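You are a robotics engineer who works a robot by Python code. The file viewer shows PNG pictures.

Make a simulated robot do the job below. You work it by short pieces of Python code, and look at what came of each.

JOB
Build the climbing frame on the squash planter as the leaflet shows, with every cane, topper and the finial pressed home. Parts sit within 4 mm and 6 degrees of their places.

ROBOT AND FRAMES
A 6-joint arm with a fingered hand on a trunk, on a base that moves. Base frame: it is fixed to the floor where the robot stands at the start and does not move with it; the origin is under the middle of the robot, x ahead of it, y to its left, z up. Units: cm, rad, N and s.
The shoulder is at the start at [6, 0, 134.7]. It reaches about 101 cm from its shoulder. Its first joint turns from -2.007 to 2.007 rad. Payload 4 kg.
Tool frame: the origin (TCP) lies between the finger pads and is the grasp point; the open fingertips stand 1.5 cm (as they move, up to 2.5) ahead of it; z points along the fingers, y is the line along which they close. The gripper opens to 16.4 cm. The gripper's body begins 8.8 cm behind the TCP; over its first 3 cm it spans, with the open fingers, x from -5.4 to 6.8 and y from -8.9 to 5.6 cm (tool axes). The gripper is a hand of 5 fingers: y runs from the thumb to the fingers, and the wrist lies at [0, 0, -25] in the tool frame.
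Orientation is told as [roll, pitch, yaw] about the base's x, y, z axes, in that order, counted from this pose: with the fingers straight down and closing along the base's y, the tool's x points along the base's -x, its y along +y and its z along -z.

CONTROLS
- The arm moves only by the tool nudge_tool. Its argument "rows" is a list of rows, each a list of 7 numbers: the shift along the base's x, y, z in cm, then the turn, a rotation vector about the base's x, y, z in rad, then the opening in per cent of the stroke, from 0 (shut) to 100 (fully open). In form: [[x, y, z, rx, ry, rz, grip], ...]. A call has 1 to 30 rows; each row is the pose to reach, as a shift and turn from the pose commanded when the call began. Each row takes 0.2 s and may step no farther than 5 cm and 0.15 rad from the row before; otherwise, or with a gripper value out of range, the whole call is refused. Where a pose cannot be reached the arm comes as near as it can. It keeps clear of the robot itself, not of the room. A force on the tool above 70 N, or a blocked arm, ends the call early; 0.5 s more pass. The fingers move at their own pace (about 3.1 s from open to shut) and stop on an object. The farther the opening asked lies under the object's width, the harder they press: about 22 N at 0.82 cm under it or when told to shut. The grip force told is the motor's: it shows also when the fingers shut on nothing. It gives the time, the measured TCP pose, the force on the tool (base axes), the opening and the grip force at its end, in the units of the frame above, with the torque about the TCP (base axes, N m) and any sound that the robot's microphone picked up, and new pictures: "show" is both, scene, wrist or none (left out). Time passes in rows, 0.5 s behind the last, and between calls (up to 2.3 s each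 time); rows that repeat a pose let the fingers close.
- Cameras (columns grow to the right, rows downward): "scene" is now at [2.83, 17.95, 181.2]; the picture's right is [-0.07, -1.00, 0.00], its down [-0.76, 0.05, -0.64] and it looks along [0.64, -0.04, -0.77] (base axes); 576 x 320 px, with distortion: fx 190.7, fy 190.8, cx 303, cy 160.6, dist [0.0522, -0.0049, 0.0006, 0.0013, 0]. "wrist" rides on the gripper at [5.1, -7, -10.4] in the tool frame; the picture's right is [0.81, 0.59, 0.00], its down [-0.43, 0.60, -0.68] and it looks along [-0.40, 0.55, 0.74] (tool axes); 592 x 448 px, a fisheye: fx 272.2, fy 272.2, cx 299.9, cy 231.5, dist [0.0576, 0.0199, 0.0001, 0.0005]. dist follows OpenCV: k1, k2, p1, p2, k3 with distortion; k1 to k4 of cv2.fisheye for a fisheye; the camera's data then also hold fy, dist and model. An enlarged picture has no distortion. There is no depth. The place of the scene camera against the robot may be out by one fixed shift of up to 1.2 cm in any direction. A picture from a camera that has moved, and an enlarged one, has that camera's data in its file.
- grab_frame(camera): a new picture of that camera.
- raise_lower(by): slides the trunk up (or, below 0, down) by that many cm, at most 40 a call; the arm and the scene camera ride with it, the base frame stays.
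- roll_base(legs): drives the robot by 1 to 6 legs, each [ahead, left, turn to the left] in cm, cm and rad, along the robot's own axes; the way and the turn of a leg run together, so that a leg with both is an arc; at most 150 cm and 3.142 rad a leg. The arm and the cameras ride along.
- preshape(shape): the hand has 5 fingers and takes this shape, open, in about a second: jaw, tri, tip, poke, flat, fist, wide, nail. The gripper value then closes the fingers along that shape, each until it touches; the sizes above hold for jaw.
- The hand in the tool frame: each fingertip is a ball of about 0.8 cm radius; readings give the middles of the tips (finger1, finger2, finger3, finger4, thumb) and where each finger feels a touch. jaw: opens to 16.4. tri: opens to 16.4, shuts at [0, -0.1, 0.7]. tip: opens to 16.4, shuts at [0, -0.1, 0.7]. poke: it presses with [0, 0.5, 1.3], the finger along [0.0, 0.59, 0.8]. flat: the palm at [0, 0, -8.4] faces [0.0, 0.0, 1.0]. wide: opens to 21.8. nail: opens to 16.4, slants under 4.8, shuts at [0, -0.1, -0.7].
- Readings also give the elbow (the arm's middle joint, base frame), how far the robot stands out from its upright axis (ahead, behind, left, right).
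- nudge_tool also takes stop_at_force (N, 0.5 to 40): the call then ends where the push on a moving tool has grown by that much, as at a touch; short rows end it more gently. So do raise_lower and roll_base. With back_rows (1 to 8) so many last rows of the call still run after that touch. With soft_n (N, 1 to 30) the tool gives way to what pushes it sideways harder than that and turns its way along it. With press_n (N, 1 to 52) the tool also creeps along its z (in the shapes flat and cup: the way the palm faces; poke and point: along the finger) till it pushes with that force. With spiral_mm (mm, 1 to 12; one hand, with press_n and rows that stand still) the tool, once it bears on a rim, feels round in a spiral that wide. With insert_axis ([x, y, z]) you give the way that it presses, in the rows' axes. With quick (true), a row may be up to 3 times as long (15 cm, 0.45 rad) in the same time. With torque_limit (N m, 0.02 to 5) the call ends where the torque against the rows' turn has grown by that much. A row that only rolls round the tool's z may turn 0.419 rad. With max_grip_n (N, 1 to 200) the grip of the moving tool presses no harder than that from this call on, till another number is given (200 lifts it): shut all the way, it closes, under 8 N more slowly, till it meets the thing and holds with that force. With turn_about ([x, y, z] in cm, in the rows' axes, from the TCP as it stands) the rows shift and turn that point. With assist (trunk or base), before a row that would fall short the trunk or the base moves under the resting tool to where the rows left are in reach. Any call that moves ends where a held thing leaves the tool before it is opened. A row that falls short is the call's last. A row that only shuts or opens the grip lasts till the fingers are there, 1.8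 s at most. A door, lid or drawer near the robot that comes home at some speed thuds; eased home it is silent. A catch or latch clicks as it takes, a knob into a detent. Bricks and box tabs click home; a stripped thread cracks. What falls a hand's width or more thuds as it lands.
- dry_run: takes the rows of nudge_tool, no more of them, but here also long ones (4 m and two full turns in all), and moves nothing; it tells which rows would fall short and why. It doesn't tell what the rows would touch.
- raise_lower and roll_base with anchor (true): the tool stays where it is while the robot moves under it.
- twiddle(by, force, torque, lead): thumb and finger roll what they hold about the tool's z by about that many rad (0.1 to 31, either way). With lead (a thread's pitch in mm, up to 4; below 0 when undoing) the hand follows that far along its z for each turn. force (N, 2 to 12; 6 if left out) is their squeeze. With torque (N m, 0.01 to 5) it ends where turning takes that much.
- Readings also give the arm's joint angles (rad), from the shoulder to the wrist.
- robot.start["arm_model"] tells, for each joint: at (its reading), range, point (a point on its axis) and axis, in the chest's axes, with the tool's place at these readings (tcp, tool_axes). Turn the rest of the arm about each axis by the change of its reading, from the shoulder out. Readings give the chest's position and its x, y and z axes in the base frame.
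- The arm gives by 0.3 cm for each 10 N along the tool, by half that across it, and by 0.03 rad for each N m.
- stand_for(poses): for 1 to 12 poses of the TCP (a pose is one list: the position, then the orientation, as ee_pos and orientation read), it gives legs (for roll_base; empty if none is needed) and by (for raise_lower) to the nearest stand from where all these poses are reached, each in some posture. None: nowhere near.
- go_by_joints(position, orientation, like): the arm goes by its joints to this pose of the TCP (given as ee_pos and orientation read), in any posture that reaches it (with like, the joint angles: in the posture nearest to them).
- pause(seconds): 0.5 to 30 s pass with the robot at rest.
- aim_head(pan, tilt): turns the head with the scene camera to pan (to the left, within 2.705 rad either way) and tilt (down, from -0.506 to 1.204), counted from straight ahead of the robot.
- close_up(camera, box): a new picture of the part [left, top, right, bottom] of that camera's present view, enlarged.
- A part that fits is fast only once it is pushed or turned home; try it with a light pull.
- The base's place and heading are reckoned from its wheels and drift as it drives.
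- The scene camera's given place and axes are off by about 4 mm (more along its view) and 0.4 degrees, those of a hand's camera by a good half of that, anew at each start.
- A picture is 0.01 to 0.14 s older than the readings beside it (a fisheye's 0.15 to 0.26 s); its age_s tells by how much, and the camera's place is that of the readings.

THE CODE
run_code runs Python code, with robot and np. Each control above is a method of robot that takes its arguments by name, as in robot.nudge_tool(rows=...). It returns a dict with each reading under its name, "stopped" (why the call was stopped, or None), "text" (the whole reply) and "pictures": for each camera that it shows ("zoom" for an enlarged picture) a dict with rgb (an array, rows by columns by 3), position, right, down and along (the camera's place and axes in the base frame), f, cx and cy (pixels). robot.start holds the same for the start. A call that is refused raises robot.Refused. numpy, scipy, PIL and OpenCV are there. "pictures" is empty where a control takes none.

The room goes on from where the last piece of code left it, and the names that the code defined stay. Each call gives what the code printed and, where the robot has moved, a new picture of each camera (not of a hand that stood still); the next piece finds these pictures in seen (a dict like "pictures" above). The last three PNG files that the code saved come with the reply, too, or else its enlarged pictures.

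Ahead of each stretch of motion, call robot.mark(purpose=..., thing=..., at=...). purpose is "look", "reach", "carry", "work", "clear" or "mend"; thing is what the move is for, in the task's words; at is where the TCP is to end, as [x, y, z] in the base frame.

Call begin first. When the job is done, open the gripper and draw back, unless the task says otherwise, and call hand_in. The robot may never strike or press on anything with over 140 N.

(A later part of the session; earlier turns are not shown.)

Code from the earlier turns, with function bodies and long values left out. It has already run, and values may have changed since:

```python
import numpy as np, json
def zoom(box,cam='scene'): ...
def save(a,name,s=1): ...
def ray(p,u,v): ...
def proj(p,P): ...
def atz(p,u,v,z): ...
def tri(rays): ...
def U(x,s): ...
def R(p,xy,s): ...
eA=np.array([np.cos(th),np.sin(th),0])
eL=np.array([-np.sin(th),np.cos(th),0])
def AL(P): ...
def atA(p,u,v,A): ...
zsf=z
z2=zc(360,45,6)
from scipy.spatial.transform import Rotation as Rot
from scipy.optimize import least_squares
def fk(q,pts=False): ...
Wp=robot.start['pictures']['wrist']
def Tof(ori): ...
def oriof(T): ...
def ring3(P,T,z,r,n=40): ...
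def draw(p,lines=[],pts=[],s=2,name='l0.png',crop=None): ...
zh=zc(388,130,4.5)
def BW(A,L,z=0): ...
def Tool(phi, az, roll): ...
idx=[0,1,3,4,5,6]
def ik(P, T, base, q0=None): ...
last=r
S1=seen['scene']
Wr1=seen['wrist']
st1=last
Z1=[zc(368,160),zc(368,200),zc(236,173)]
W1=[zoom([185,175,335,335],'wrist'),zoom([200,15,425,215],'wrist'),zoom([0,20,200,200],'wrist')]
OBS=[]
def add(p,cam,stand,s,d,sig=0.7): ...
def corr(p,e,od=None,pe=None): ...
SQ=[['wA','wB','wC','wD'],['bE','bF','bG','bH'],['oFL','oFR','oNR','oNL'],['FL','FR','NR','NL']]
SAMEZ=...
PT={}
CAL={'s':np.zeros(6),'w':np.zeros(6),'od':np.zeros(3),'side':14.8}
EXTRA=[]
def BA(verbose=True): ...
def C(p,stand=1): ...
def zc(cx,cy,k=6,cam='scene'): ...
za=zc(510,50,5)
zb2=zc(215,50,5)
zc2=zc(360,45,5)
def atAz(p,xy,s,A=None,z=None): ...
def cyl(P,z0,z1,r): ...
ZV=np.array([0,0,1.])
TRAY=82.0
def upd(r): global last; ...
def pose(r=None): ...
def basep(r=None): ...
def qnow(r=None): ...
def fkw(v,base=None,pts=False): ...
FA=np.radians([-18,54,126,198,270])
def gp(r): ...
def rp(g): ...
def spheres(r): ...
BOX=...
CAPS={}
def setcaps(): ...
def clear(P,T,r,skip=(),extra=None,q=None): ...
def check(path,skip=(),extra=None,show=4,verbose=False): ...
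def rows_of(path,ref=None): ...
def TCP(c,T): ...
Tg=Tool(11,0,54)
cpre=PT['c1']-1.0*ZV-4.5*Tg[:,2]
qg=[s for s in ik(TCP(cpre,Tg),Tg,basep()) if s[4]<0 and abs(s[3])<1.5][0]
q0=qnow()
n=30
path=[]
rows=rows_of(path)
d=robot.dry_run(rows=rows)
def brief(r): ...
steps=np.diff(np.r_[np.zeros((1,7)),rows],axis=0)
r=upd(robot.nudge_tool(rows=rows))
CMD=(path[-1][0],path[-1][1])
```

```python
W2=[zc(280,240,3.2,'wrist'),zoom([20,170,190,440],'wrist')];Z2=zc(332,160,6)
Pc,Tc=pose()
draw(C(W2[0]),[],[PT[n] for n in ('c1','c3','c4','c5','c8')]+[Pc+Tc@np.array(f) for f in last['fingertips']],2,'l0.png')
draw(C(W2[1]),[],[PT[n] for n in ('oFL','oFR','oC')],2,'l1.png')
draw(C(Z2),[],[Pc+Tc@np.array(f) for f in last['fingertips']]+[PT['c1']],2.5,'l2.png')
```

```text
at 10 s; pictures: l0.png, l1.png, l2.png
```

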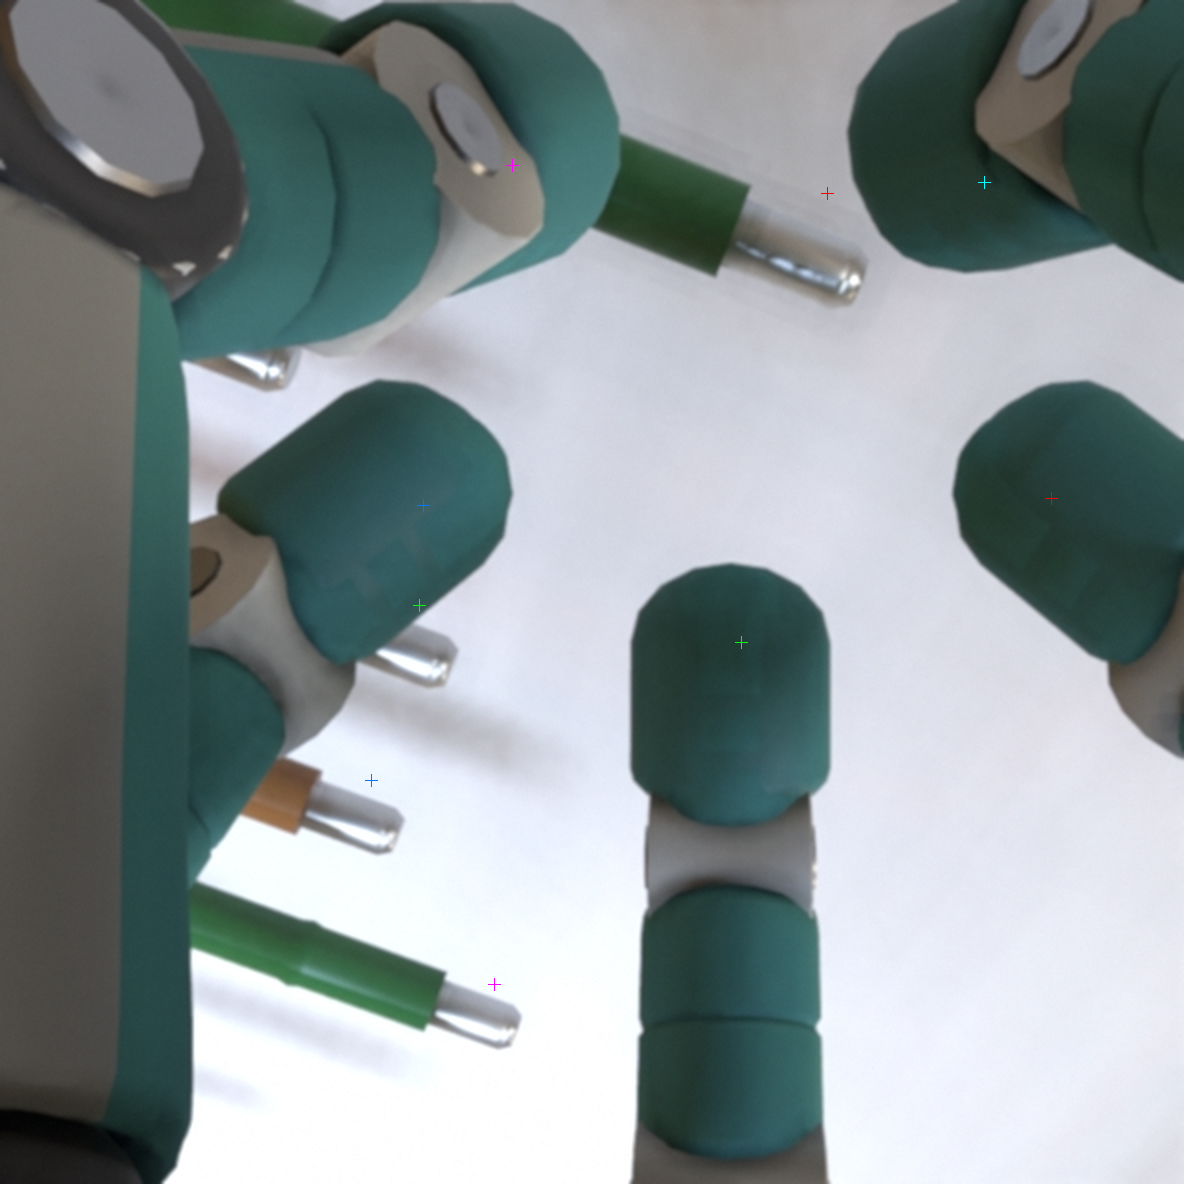

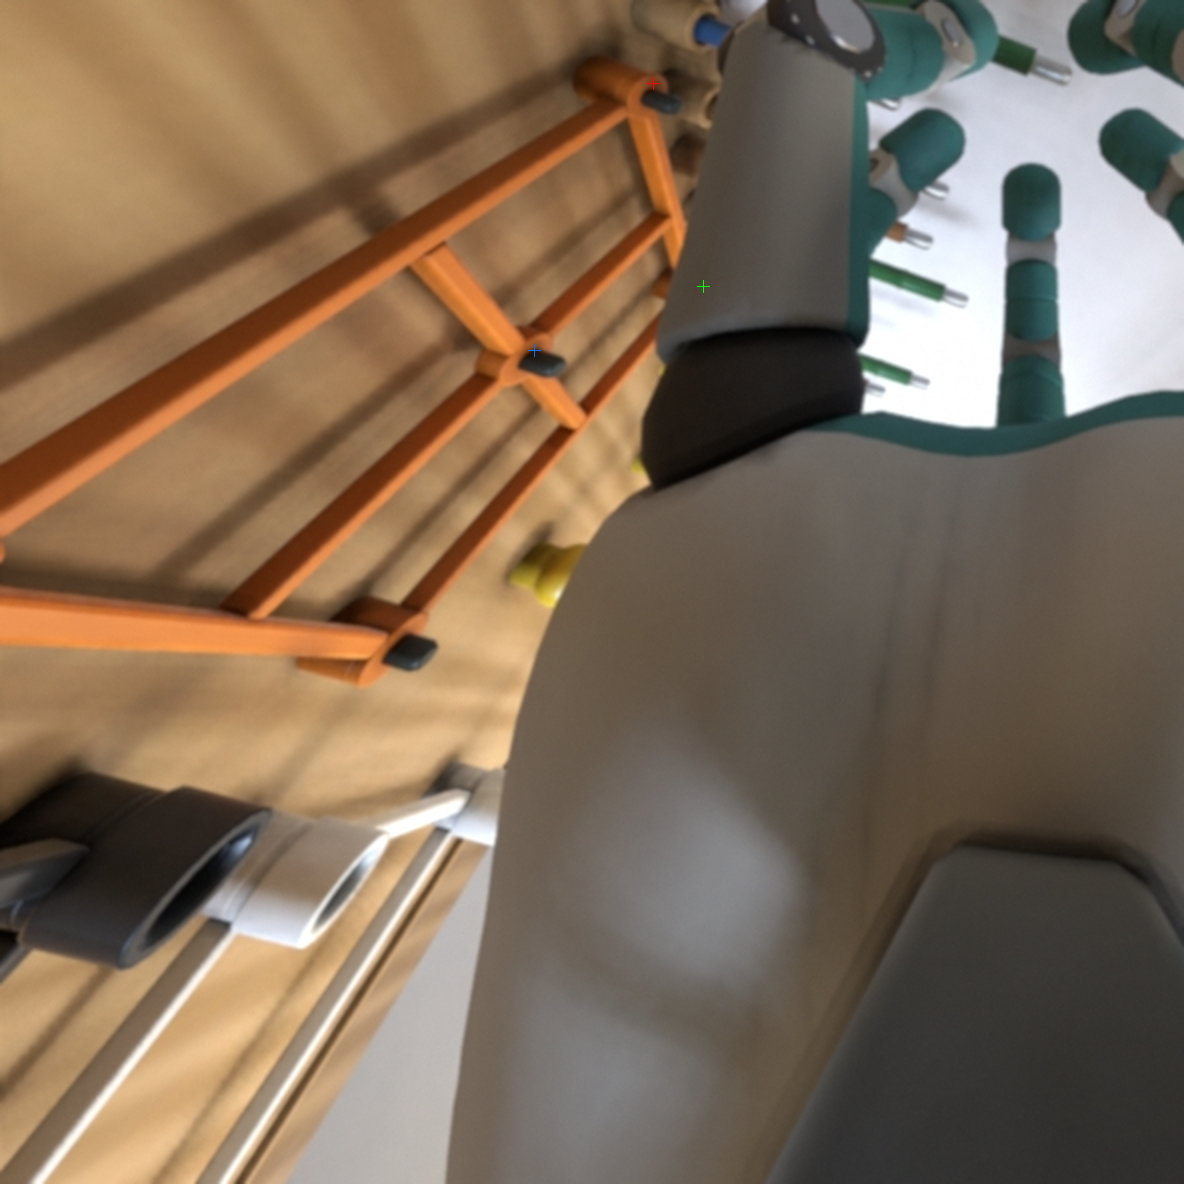

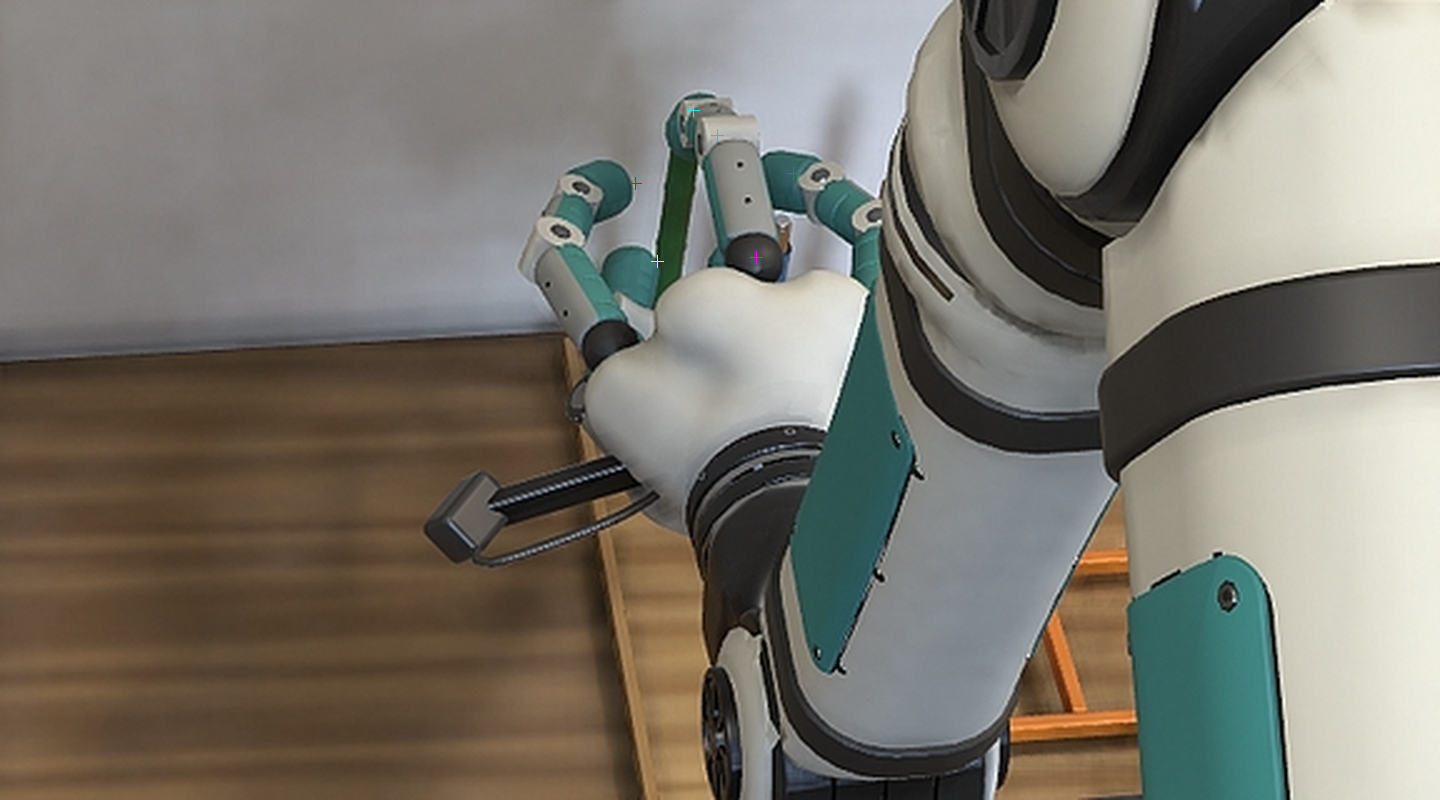

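```python
print(W2[0]['position'],Pc+Tc@np.array([5.1,-7,-10.4]),W2[0]['along'],Tc@np.array([-.4,.55,.74]),W2[0]['f'],last['chest position'],last['chest axes'],Z2['position'],S1['position'])
W2b=zoom([85,85,175,200],'wrist');save(W2b['rgb'],'l0.png',2)
save(W2[0]['rgb'][100:560,90:460],'l1.png',3)
```

```text
[71.33 32.39 97.64] [71.32 32.42 97.84] [ 0.96 -0.26  0.07] [ 0.97 -0.26  0.07] 802.1 [18.46, 0.83, 124.72] [[0.9018, 0.4322, -0.0018], [-0.4322, 0.9018, -0.0008], [0.0013, 0.0015, 1.0]] [ 13.02  18.26 171.21] [ 13.08  18.14 171.22]
at 10 s; pictures: l0.png, l1.png
```

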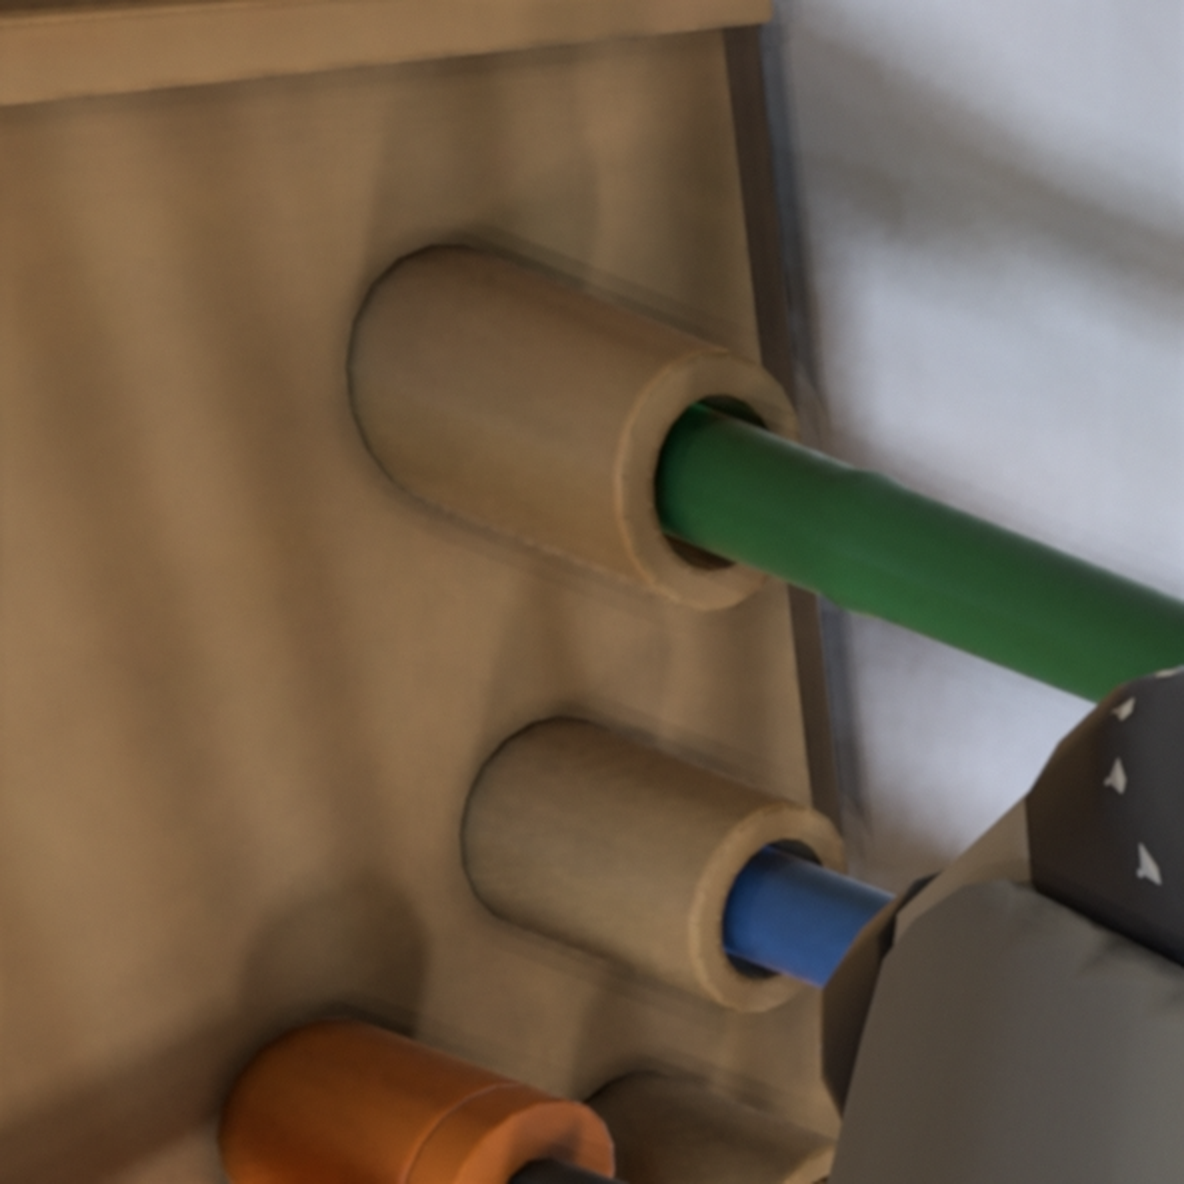

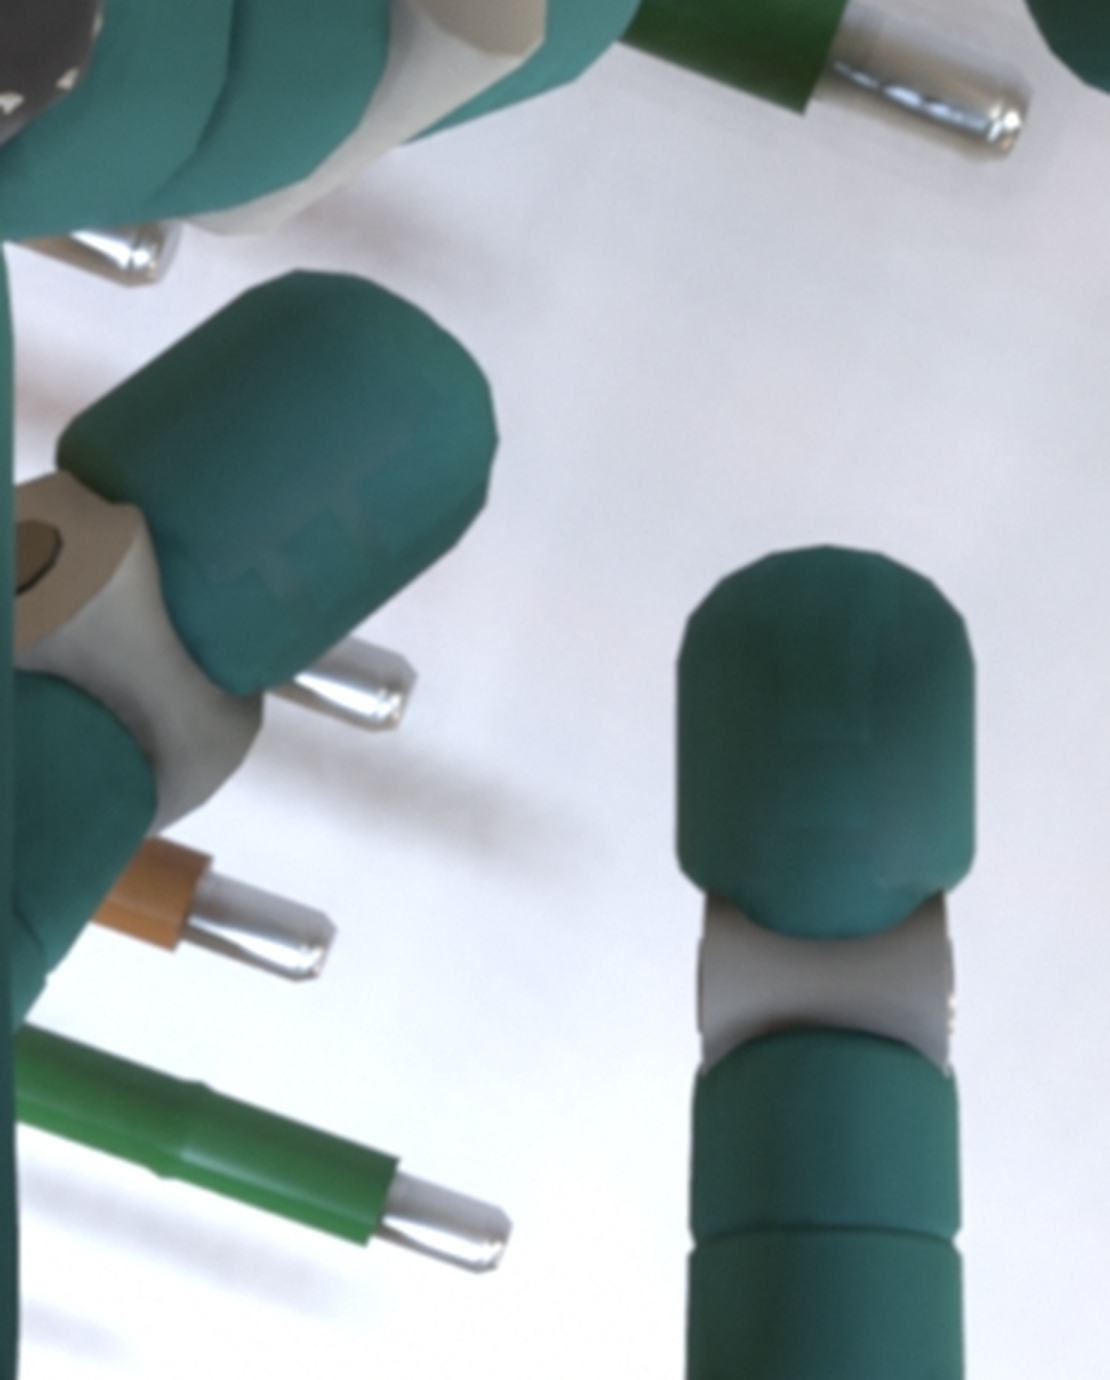

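```python
add(W2[0],'w',1,2,dict(c1=(860,285),c2=(294,370),c3=(453,663),c4=(400,835),c5=(518,1031)),1.2)
add(W2[1],'w',1,2,dict(oFL=(672,102),oC=(556,366),oNR=(425,652),c8=(927,383)),1.2)
add(W2b,'w',1,2,dict(k1=(708,480),k2=(768,908)),2)
add(W1[0],'w',1,2,dict(k1=(794,595),k2=(691,500),k3=(579,399),k4=(453,286),k5=(313,162)),1.2)
add(Z1[0],'s',1,2.5,dict(k1=(122,374),k2=(222,369),k3=(325,363),k4=(426,358),k5=(527,352),k6=(627,347),k7=(725,341)),1)
SAMEZ.append(['k%d'%i for i in range(1,13)])
for i in range(1,8): PT['k%d'%i]=np.r_[PT['c%d'%i][:2],84.]
KN=[]
for p,r_,d in [(zh,robot.start,{0:(837,603),1:(682,574),2:(629,469)}),(Z1[0],st1,{0:(1147,214),1:(940,178),2:(872,42)}),(Z2,last,{1:(753,259),0:(608,346)})]:
    KN.append((p,pose(r_),{k:(U(a,2.5),U(b,2.5)) for k,(a,b) in d.items()}))
CAL['kn']=np.array([4.2,-8.5]);SIG={}
def BA(verbose=True,sp=.08,sr=.0015,usek=True):
    names=sorted({o[0] for o in OBS})
    key=lambda o:(o[2],tuple(np.round(o[1]['position'],2)))
    shots=sorted({key(o) for o in OBS})
    for n in names:
        if n not in PT: PT[n]=tri([ray(o[1],o[4],o[5]) for o in OBS if o[0]==n])[0]
    x0=np.r_[CAL['s'],CAL['w'],CAL['od'],CAL['side'],CAL['kn'],np.zeros(6*len(shots)),np.concatenate([PT[n] for n in names])]
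    groups={}
    for o in OBS: groups.setdefault(id(o[1]),[]).append(o)
    ns=18+6*len(shots);sg=np.array([[sp]*3+[sr]*3 for s in shots])*np.array([[SIG.get(s,1)] for s in shots])
    def f(x,rep=False):
        P={n:x[ns+3*i:ns+3+3*i] for i,n in enumerate(names)};res=[]
        for g in groups.values():
            o=g[0];k=shots.index(key(o))
            q=corr(o[1],x[:6] if o[2]=='s' else x[6:12],x[12:15] if o[3]==0 else None,x[18+6*k:24+6*k])
            uv=np.atleast_2d(proj(q,[P[a[0]] for a in g]))
            e=(uv-np.array([[a[4],a[5]] for a in g]))/np.array([[a[6]] for a in g]);res.append(e.ravel())
            if rep and (np.abs(e).max()>2): print(o[2],o[3],'rms',np.sqrt((e**2).mean()).round(2),[(a[0],b.round(1)) for a,b in zip(g,e) if np.abs(b).max()>2])
        if usek:
            for p,(Pk,Tk),d in KN:
                q=corr(p,x[:6]);e=np.array([proj(q,Pk+Tk@[x[16]*np.cos(FA[k]),x[16]*np.sin(FA[k]),x[17]])-v for k,v in d.items()])/2.5;res.append(e.ravel())
                if rep: print('kn',e.ravel().round(1))
        res+= [x[:3]/.8,x[3:6]/.006,x[6:9]/.2,x[9:12]/.004,x[12:14]/1.,x[14:15]/.02,(x[16:18]-[4.2,-8.5])/1,(x[18:ns].reshape(-1,6)/sg).ravel()]
        for s in SQ:
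            if all(n in P for n in s):
                res.append([(np.linalg.norm(P[s[i]]-P[s[(i+1)%4]])-x[15])/.02 for i in range(4)]+[(np.linalg.norm(P[s[0]]-P[s[2]])-np.linalg.norm(P[s[1]]-P[s[3]]))/.02])
        for s in SAMEZ:
            s=[n for n in s if n in P]
            if len(s)>1: res.append([(P[n][2]-P[s[0]][2])/.03 for n in s[1:]])
        for i in range(1,13):
            if 'k%d'%i in P: res.append((P['k%d'%i]-P['c%d'%i])[:2]/.04)
        for fn in EXTRA: res.append(fn(P,x))
        return np.concatenate(res)
    r=least_squares(f,x0,loss='soft_l1',f_scale=2.,x_scale='jac');x=r.x
    CAL.update(s=x[:6],w=x[6:12],od=x[12:15],side=x[15],kn=x[16:18])
    for i,n in enumerate(names): PT[n]=x[ns+3*i:ns+3+3*i]
    global SHOT
    SHOT={s:x[18+6*k:24+6*k] for k,s in enumerate(shots)}
    if verbose:
        f(x,True);print('cost',round(r.cost,1),{k:np.round(v,4).tolist() for k,v in CAL.items()})
        for s,v in SHOT.items(): print(s[0],np.array(s[1]),AL(v[:3]),(v[3:]*1000).round(1))
        cov=np.linalg.inv(r.jac.T@r.jac);sd=np.sqrt(np.diag(cov))
        for i,n in enumerate(names):
            if verbose is True or n in verbose: print(n,AL(PT[n]),sd[ns+3*i:ns+3+3*i])
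BA(['c1','c2','c5','c12','k1','FL','NR','bH','y1'])
```

```text
kn [-0.8 -1.  -1.3 -0.4 -0.7  0. ]
kn [ 1.2 -0.   0.6  0.4  1.   0.4]
kn [ 0.2 -0.6  0.1 -0.4]
cost 37.8 {'s': [1.2708, -0.1253, 0.8444, 0.0058, 0.0037, 0.0046], 'w': [-0.0573, 0.0143, -0.2282, 0.0028, 0.0006, -0.0073], 'od': [0.5251, 0.0359, 0.0071], 'side': 14.3674, 'kn': [4.67, -8.7957]}
s [  2.83  17.95 181.2 ] [ 0.03  0.01 -0.05] [0.5 0.8 0.8]
s [ 13.08  18.14 171.22] [-0.04  0.    0.01] [ 0.4  0.4 -0.7]
w [ 53.78 -30.48 126.56] [-0.02 -0.01  0.02] [ 1.2 -0.4 -0.1]
w [71.33 32.39 97.64] [ 0.07 -0.02 -0.06] [-1.3  0.8  1.2]
w [ 80.12  -3.41 116.52] [-0.03  0.02  0.09] [-0.2  0.1 -0.2]
FL [91.09 46.43 93.06] [0.27 0.33 0.32]
NR [76.53 32.26 93.05] [0.25 0.27 0.32]
bH [ 58.06 -12.27  86.65] [0.17 0.11 0.23]
c1 [ 93.68 -10.39  99.08] [0.18 0.09 0.19]
c12 [ 93.63 -55.42  96.08] [0.25 0.16 0.2 ]
c2 [ 93.65 -14.45  93.13] [0.18 0.08 0.2 ]
c5 [ 93.61 -26.74  99.09] [0.19 0.07 0.19]
k1 [ 93.68 -10.37  84.75] [0.18 0.09 0.23]
y1 [ 79.32 -40.18  84.88] [0.18 0.11 0.24]
at 10 s; pictures: none, as the robot has not moved
```

```python
def camtool(p,r):
    P,T=pose(r);return T.T@(p['position']-P),T.T@np.stack([p['right'],p['down'],p['along']],1)
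for p,r_ in [(Wp,robot.start),(Wr1,st1),(W1[0],st1),(seen['wrist'],last),(W2[0],last)]:
    a,b=camtool(p,r_);print(a,np.round(b[:,2],4).tolist(),np.round(b[:,0],4).tolist())
TRAY=82.7;BOX['bench'][1][2]=TRAY;setcaps()
for n,(p,a,s),(q,b) in [('shelf top corner',(z2,(812,290),2),(za,(934,245))),('shelf low corner',(z2,(799,346),2),(za,(876,314))),('switch',(z2,(688,521),2),(za,(523,548))),('leafL',(zsf,(410,358),2.5),(zb2,(404,307))),('leafR',(zsf,(927,238),2.5),(zc2,(523,313)))]:
    P,e=tri([R(C(p,0),a,s),R(C(q),b,2)]);print(n,AL(P),e)
print('front low',[atAz(zb2,x,2,A=73.5) for x in [(2,467),(1150,431)]],'wall',[atAz(Z1[2],x,2.5,z=82.2) for x in [(170,237),(1438,167)]],atAz(W2b,(790,330),2,z=82.2))
def ease(n):
    s=np.arange(1,n+1)/n;return s*s*(3-2*s)*.7+.3*s
def seg(a,b,n,g=None):
    # a,b: (P,T,g)
    rv=Rot.from_matrix(b[1]@a[1].T).as_rotvec()
    return [(a[0]+(b[0]-a[0])*s,Rot.from_rotvec(rv*s).as_matrix()@a[1],a[2]+(b[2]-a[2])*s) for s in ease(n)]
Pc,Tc=pose();g=gp(3.0)
goal=(TCP(PT['c1']-1.0*ZV+.1*eA,Tg),Tg,g)
mid=(goal[0]-2.5*eA+.1*ZV,Tg,g)
path=seg((Pc,Tc,g),mid,2)+seg(mid,goal,3)
r=upd(robot.nudge_tool(rows=rows_of(path)));brief(r);print(pose()[0]-goal[0])
```

```text
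[  5.23  -6.97 -10.36] [-0.3989, 0.5483, 0.7351] [0.8093, 0.5875, 0.0008]
[  5.01  -6.88 -10.28] [-0.3976, 0.549, 0.7352] [0.8081, 0.589, -0.0029]
[  5.01  -6.88 -10.28] [-0.3976, 0.549, 0.7352] [0.8081, 0.589, -0.0029]
[  4.95  -7.14 -10.37] [-0.3966, 0.5498, 0.7352] [0.8099, 0.5864, -0.0016]
[  4.95  -7.14 -10.37] [-0.3966, 0.5498, 0.7352] [0.8099, 0.5864, -0.0016]
shelf top corner [ 75.25 -60.6  149.58] [0.01, 0.01]
shelf low corner [ 75.59 -61.06 147.58] [0.04, 0.04]
switch [100.71 -85.07 127.23] [0.06, 0.06]
leafL [ 76.32  32.23 151.04] [0.11, 0.11]
leafR [ 77.63  -8.82 150.5 ] [0.06, 0.06]
front low [array([ 73.5 ,  42.61, 148.45]), array([ 73.5 ,  13.37, 148.44])] wall [array([98.46, 65.95, 82.2 ]), array([98.47, 15.  , 82.2 ])] [ 98.21 -11.03  82.2 ]
t 12.6 stopped None tipsC [ 93.66 -10.44  98.24] F(A,L,z) [-0.12 -0.72  0.1 ] w 4.44 gf 0.1 q [ 0.07  0.98  1.91 -0.07 -1.12  0.65]
    joints allow a turn about the tool's z of: [2.269, -3.665]
[-0.09 -0.09  0.15]
at 13 s; pictures: scene, wrist
```

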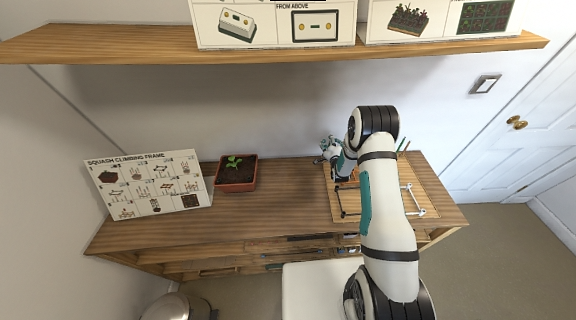

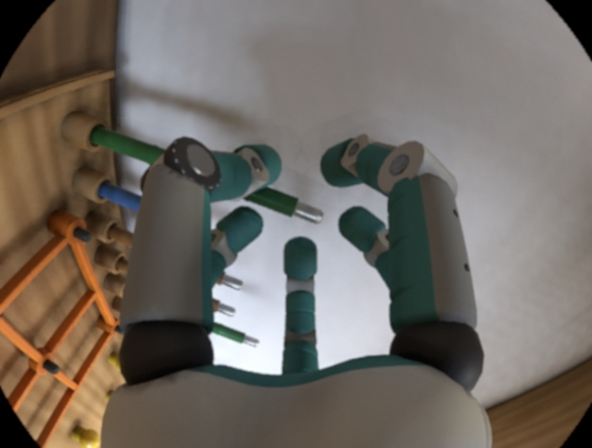

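```python
W3=[zc(280,240,3.2,'wrist'),zoom([55,100,135,215],'wrist'),zc(215,300,5,'wrist')];Z3=zc(332,150,6)
draw(C(W3[0]),[],[PT[n] for n in ('c1','c3','c4','c5','c8')],2,'l0.png')
draw(C(W3[1]),[],[PT[n] for n in ('k1','k2','oFL')],2,'l1.png')
Pc,Tc=pose()
draw(C(Z3),[],[Pc+Tc@np.array(f) for f in last['fingertips']]+[PT['c1']],2.5,'l2.png')
```

```text
at 13 s; pictures: l0.png, l1.png, l2.png
```

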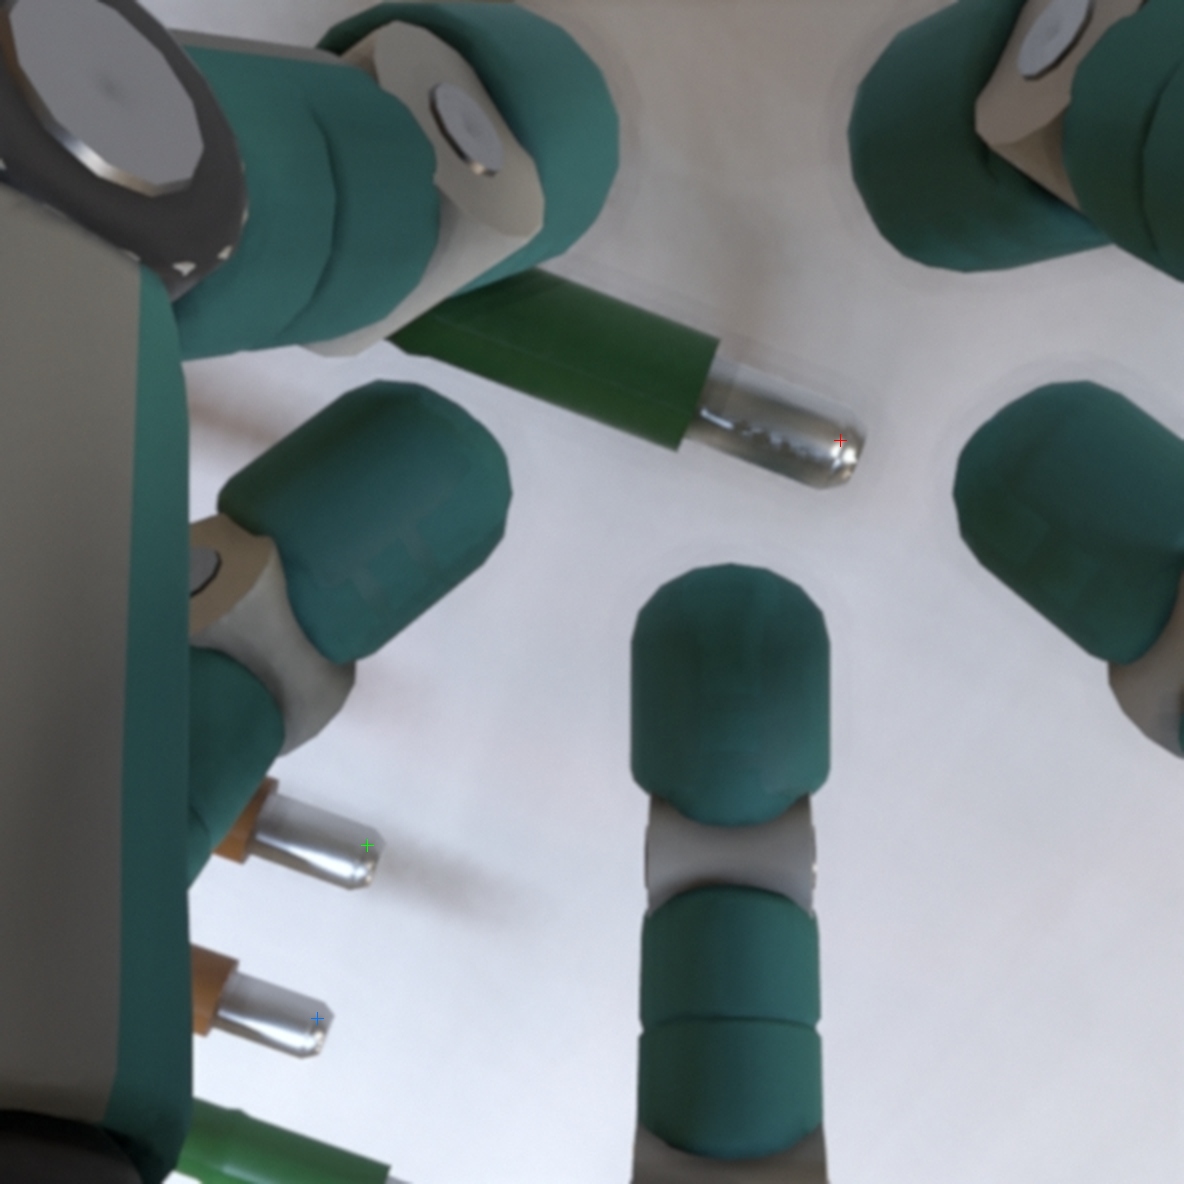

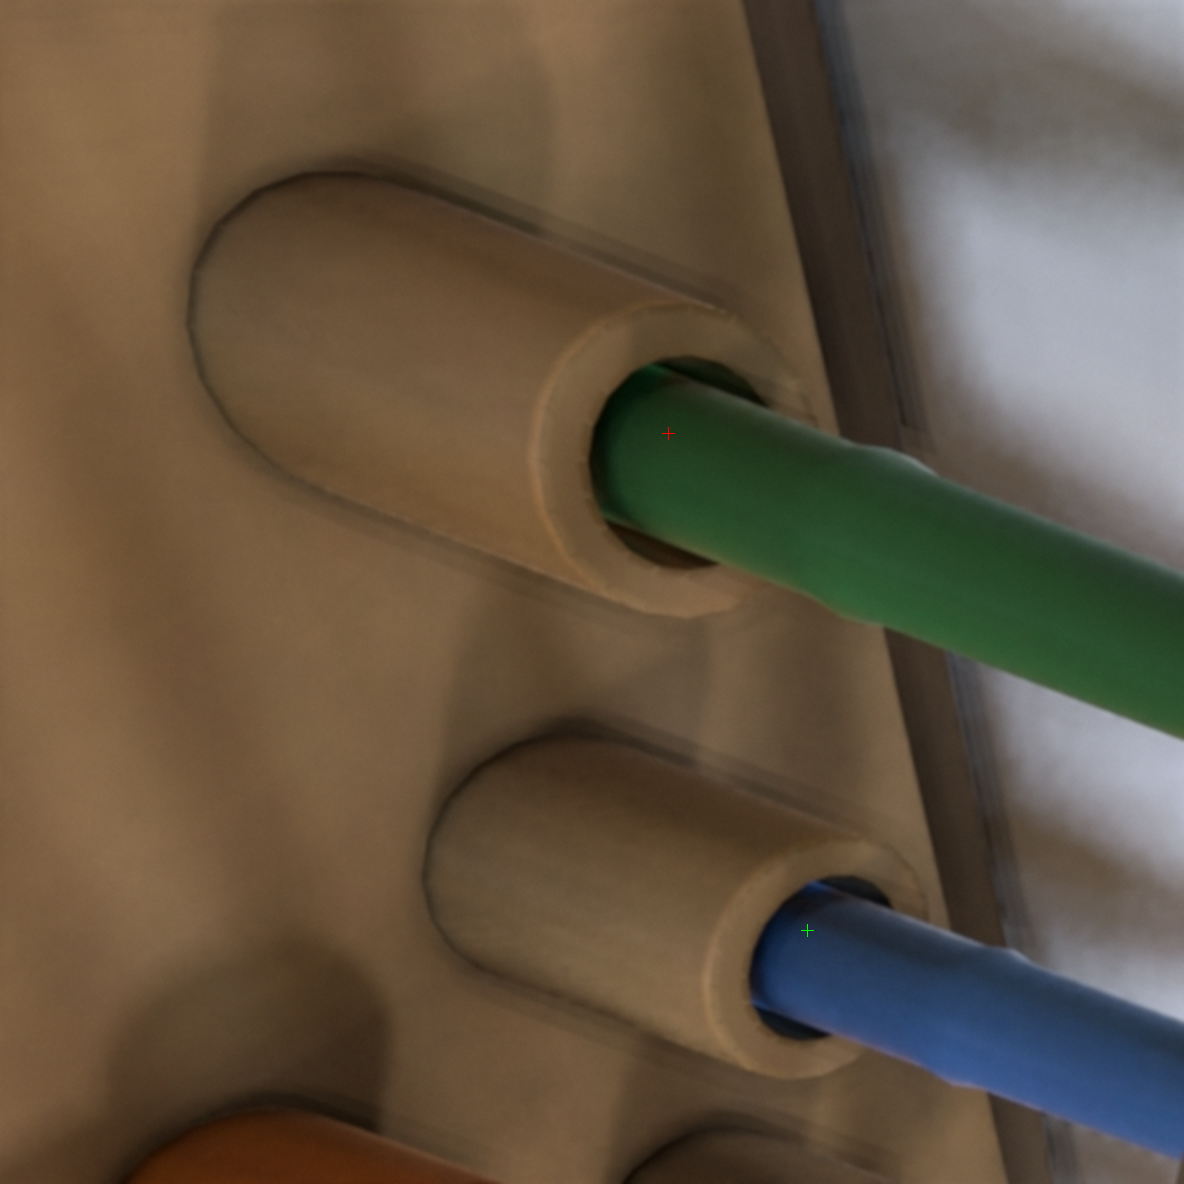

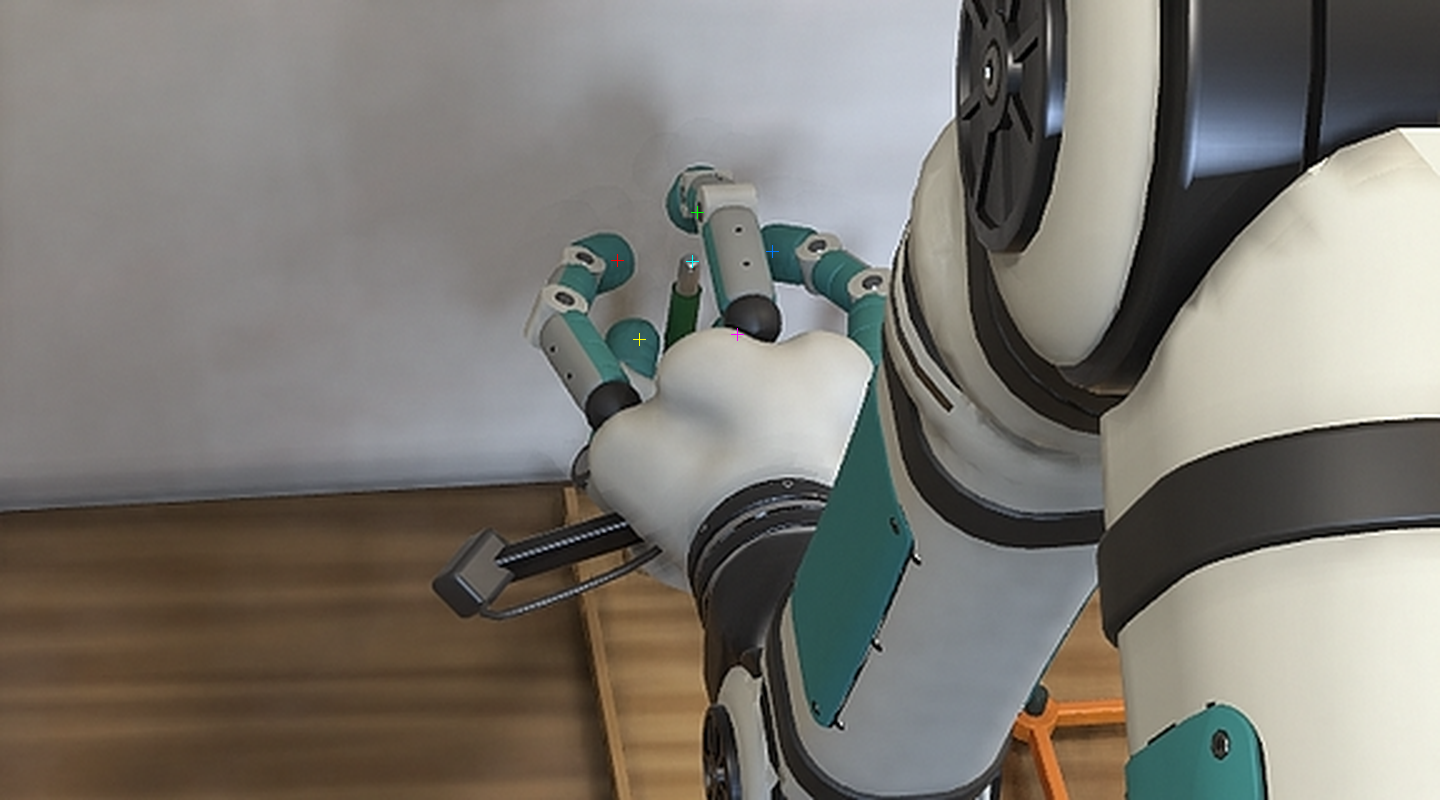

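```python
add(W3[0],'w',1,2,dict(c1=(858,462),c3=(378,865),c4=(328,1037)),1.2)
add(W3[1],'w',1,2,dict(k1=(678,461),k2=(818,958)),2)
add(Z3,'s',1,2.5,dict(c1=(689,259)))
KN.append((Z3,pose(),{1:(U(752,2.5),U(321,2.5)),0:(U(612,2.5),U(408,2.5))}))
BA(['c1','c2','c5','c12','k1','FL','NR','bH','y1'])
CAMP=np.array([5.09,-7.0,-10.36]);_a=np.array([-.3977,.549,.7352]);_r=np.array([.809,.5878,0]);_a/=np.linalg.norm(_a);_r-=_a*(_a@_r);_r/=np.linalg.norm(_r);CAMR=np.stack([_r,np.cross(_a,_r),_a],1)
def toolfrom(p,shot=True):
    # tool pose from a wrist picture's camera data (with the shot's fitted correction)
    Cm=np.stack([p['right'],p['down'],p['along']],1);u_,_,vt=np.linalg.svd(Cm);Cm=u_@vt;pos=np.array(p['position'],float)
    k=('w',tuple(np.round(p['position'],2)))
    if shot and k in SHOT: pos=pos+SHOT[k][:3];Cm=Rot.from_rotvec(SHOT[k][3:]).as_matrix()@Cm
    T=Cm@CAMR.T;return pos-T@CAMP,T
P,T=toolfrom(W3[0]);print('pin top from tips centre',AL(PT['c1']-P-.7*T[:,2]),AL(P-pose()[0]))
def hold(g,n=1): return [[0,0,0,0,0,0,float(g)]]*n
r=upd(robot.nudge_tool(rows=hold(0,2)));brief(r)
def tips(r=None):
    r=r or last;P,T=pose(r);f=np.array(r['fingertips']);print('r',np.linalg.norm(f[:,:2],axis=1),'rel(A,L,z)',[AL(T@(x-[0,0,.7])) for x in f])
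tips()
```

```text
kn [-0.8 -1.  -1.2 -0.5 -0.7  0. ]
kn [ 1.1 -0.1  0.7  0.3  1.1  0.4]
kn [-0.1 -0.3 -0.1 -0.2]
kn [-0.  -0.4 -0.1 -0.3]
cost 41.4 {'s': [1.3218, -0.1911, 1.0462, 0.0055, 0.0041, 0.005], 'w': [-0.0101, 0.0435, -0.2174, 0.0025, 0.0007, -0.0067], 'od': [0.5717, 0.1226, 0.0072], 'side': 14.3162, 'kn': [4.6442, -8.8106]}
s [  2.83  17.95 181.2 ] [ 0.03  0.01 -0.06] [0.5 0.8 0.8]
s [ 13.04  18.26 171.21] [-0.01 -0.01 -0.01] [-0.5  0.3 -0.5]
s [ 13.08  18.14 171.22] [-0.04  0.01  0.02] [ 0.6  0.3 -0.6]
w [ 53.78 -30.48 126.56] [-0.03 -0.01  0.03] [ 1.1 -0.5 -0. ]
w [71.33 32.39 97.64] [ 0.01 -0.05  0.01] [-1.8  0.4  0.7]
w [75.17 33.46 97.56] [ 0.08  0.02 -0.11] [0.7 0.4 0.5]
w [ 80.12  -3.41 116.52] [-0.05  0.04  0.14] [-0.1  0.1  0. ]
FL [91.02 46.21 93.21] [0.26 0.3  0.31]
NR [76.51 32.1  93.21] [0.24 0.24 0.31]
bH [ 58.08 -12.27  86.83] [0.16 0.1  0.21]
c1 [ 93.57 -10.4   99.22] [0.16 0.08 0.18]
c12 [ 93.48 -55.26  96.23] [0.23 0.14 0.19]
c2 [ 93.54 -14.45  93.28] [0.17 0.07 0.19]
c5 [ 93.48 -26.7   99.23] [0.18 0.07 0.18]
k1 [ 93.56 -10.38  84.95] [0.17 0.08 0.22]
y1 [ 79.24 -40.08  85.07] [0.17 0.1  0.22]
pin top from tips centre [-0.1   0.02  1.27] [ 0.01  0.02 -0.28]
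t 14.3 stopped None tipsC [ 93.68 -10.43  98.28] F(A,L,z) [ 0.18 -0.09  1.5 ] w 1.86 gf 8.3 q [ 0.07  0.98  1.91 -0.07 -1.12  0.65]
    mean force: [0.01, -0.15, 0.18]
    touch: [[0.52, 0.06, 0.71], -, [-0.18, 0.62, 0.8], [-1.35, -0.94, 0.9], [-0.55, -1.53, 0.91]]
    joints allow a turn about the tool's z of: [2.269, -3.665]
r [1.18 1.84 1.28 2.14 1.85] rel(A,L,z) [array([0.1 , 1.11, 0.39]), array([0.4 , 0.03, 1.8 ]), array([ 0.02, -1.2 ,  0.46]), array([-0.35, -1.32, -1.65]), array([-0.31,  1.08, -1.47])]
at 14 s; pictures: scene, wrist
```

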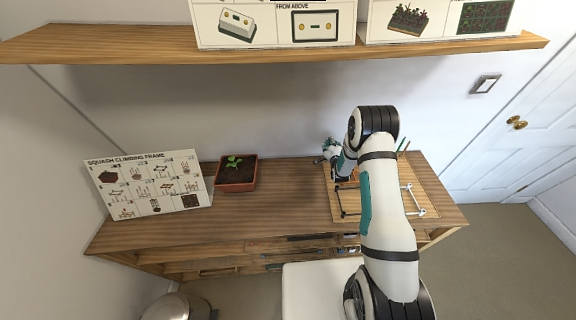

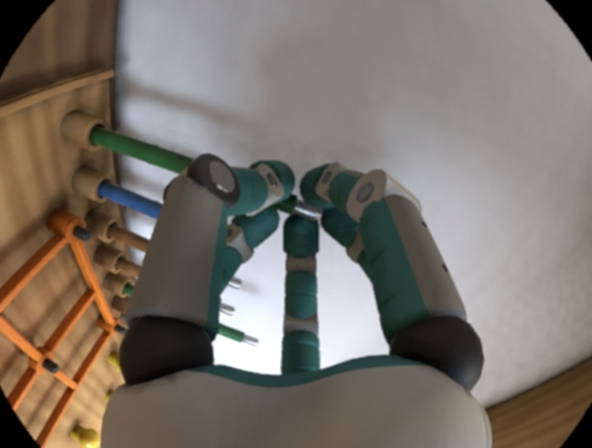

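```python
robot.mark(purpose='carry',thing='green cane',at=TCP(PT['FL']+15*ZV,Tool(11,20,54)).tolist())
Pc,Tc=pose()
path=[(Pc,Tc,0)]+seg((Pc,Tc,0),(Pc+4*ZV,Tc,0),4)
r=upd(robot.nudge_tool(rows=rows_of(path)));brief(r);tips()
W4=[zc(280,240,3.2,'wrist'),zoom([30,90,170,215],'wrist')];Z4=zc(332,150,6)
save(W4[0]['rgb'],'l0.png',1.5);save(W4[1]['rgb'],'l1.png',2);save(Z4['rgb'],'l2.png',2.5)
```

```text
t 15.8 stopped None tipsC [ 93.52 -10.51 102.17] F(A,L,z) [-0.36  0.17 -1.  ] w 1.81 gf 22.5 q [ 0.07  0.87  1.96 -0.08 -1.07  0.65]
    touch: [[0.28, -0.28, 0.55], [0.48, 0.56, 0.42], [-0.44, 0.2, 0.69], [-0.86, -0.33, 0.94], [-0.28, -1.19, 0.57]]
    joints allow a turn about the tool's z of: [2.269, -3.665]
r [0.91 1.3  0.85 1.37 1.35] rel(A,L,z) [array([-0.19,  0.91, -0.06]), array([-0.05,  0.1 ,  1.33]), array([-0.07, -0.85,  0.  ]), array([-0.5 , -0.99, -0.87]), array([-0.44,  0.72, -1.08])]
at 16 s; pictures: scene, wrist, l0.png, l1.png, l2.png
```

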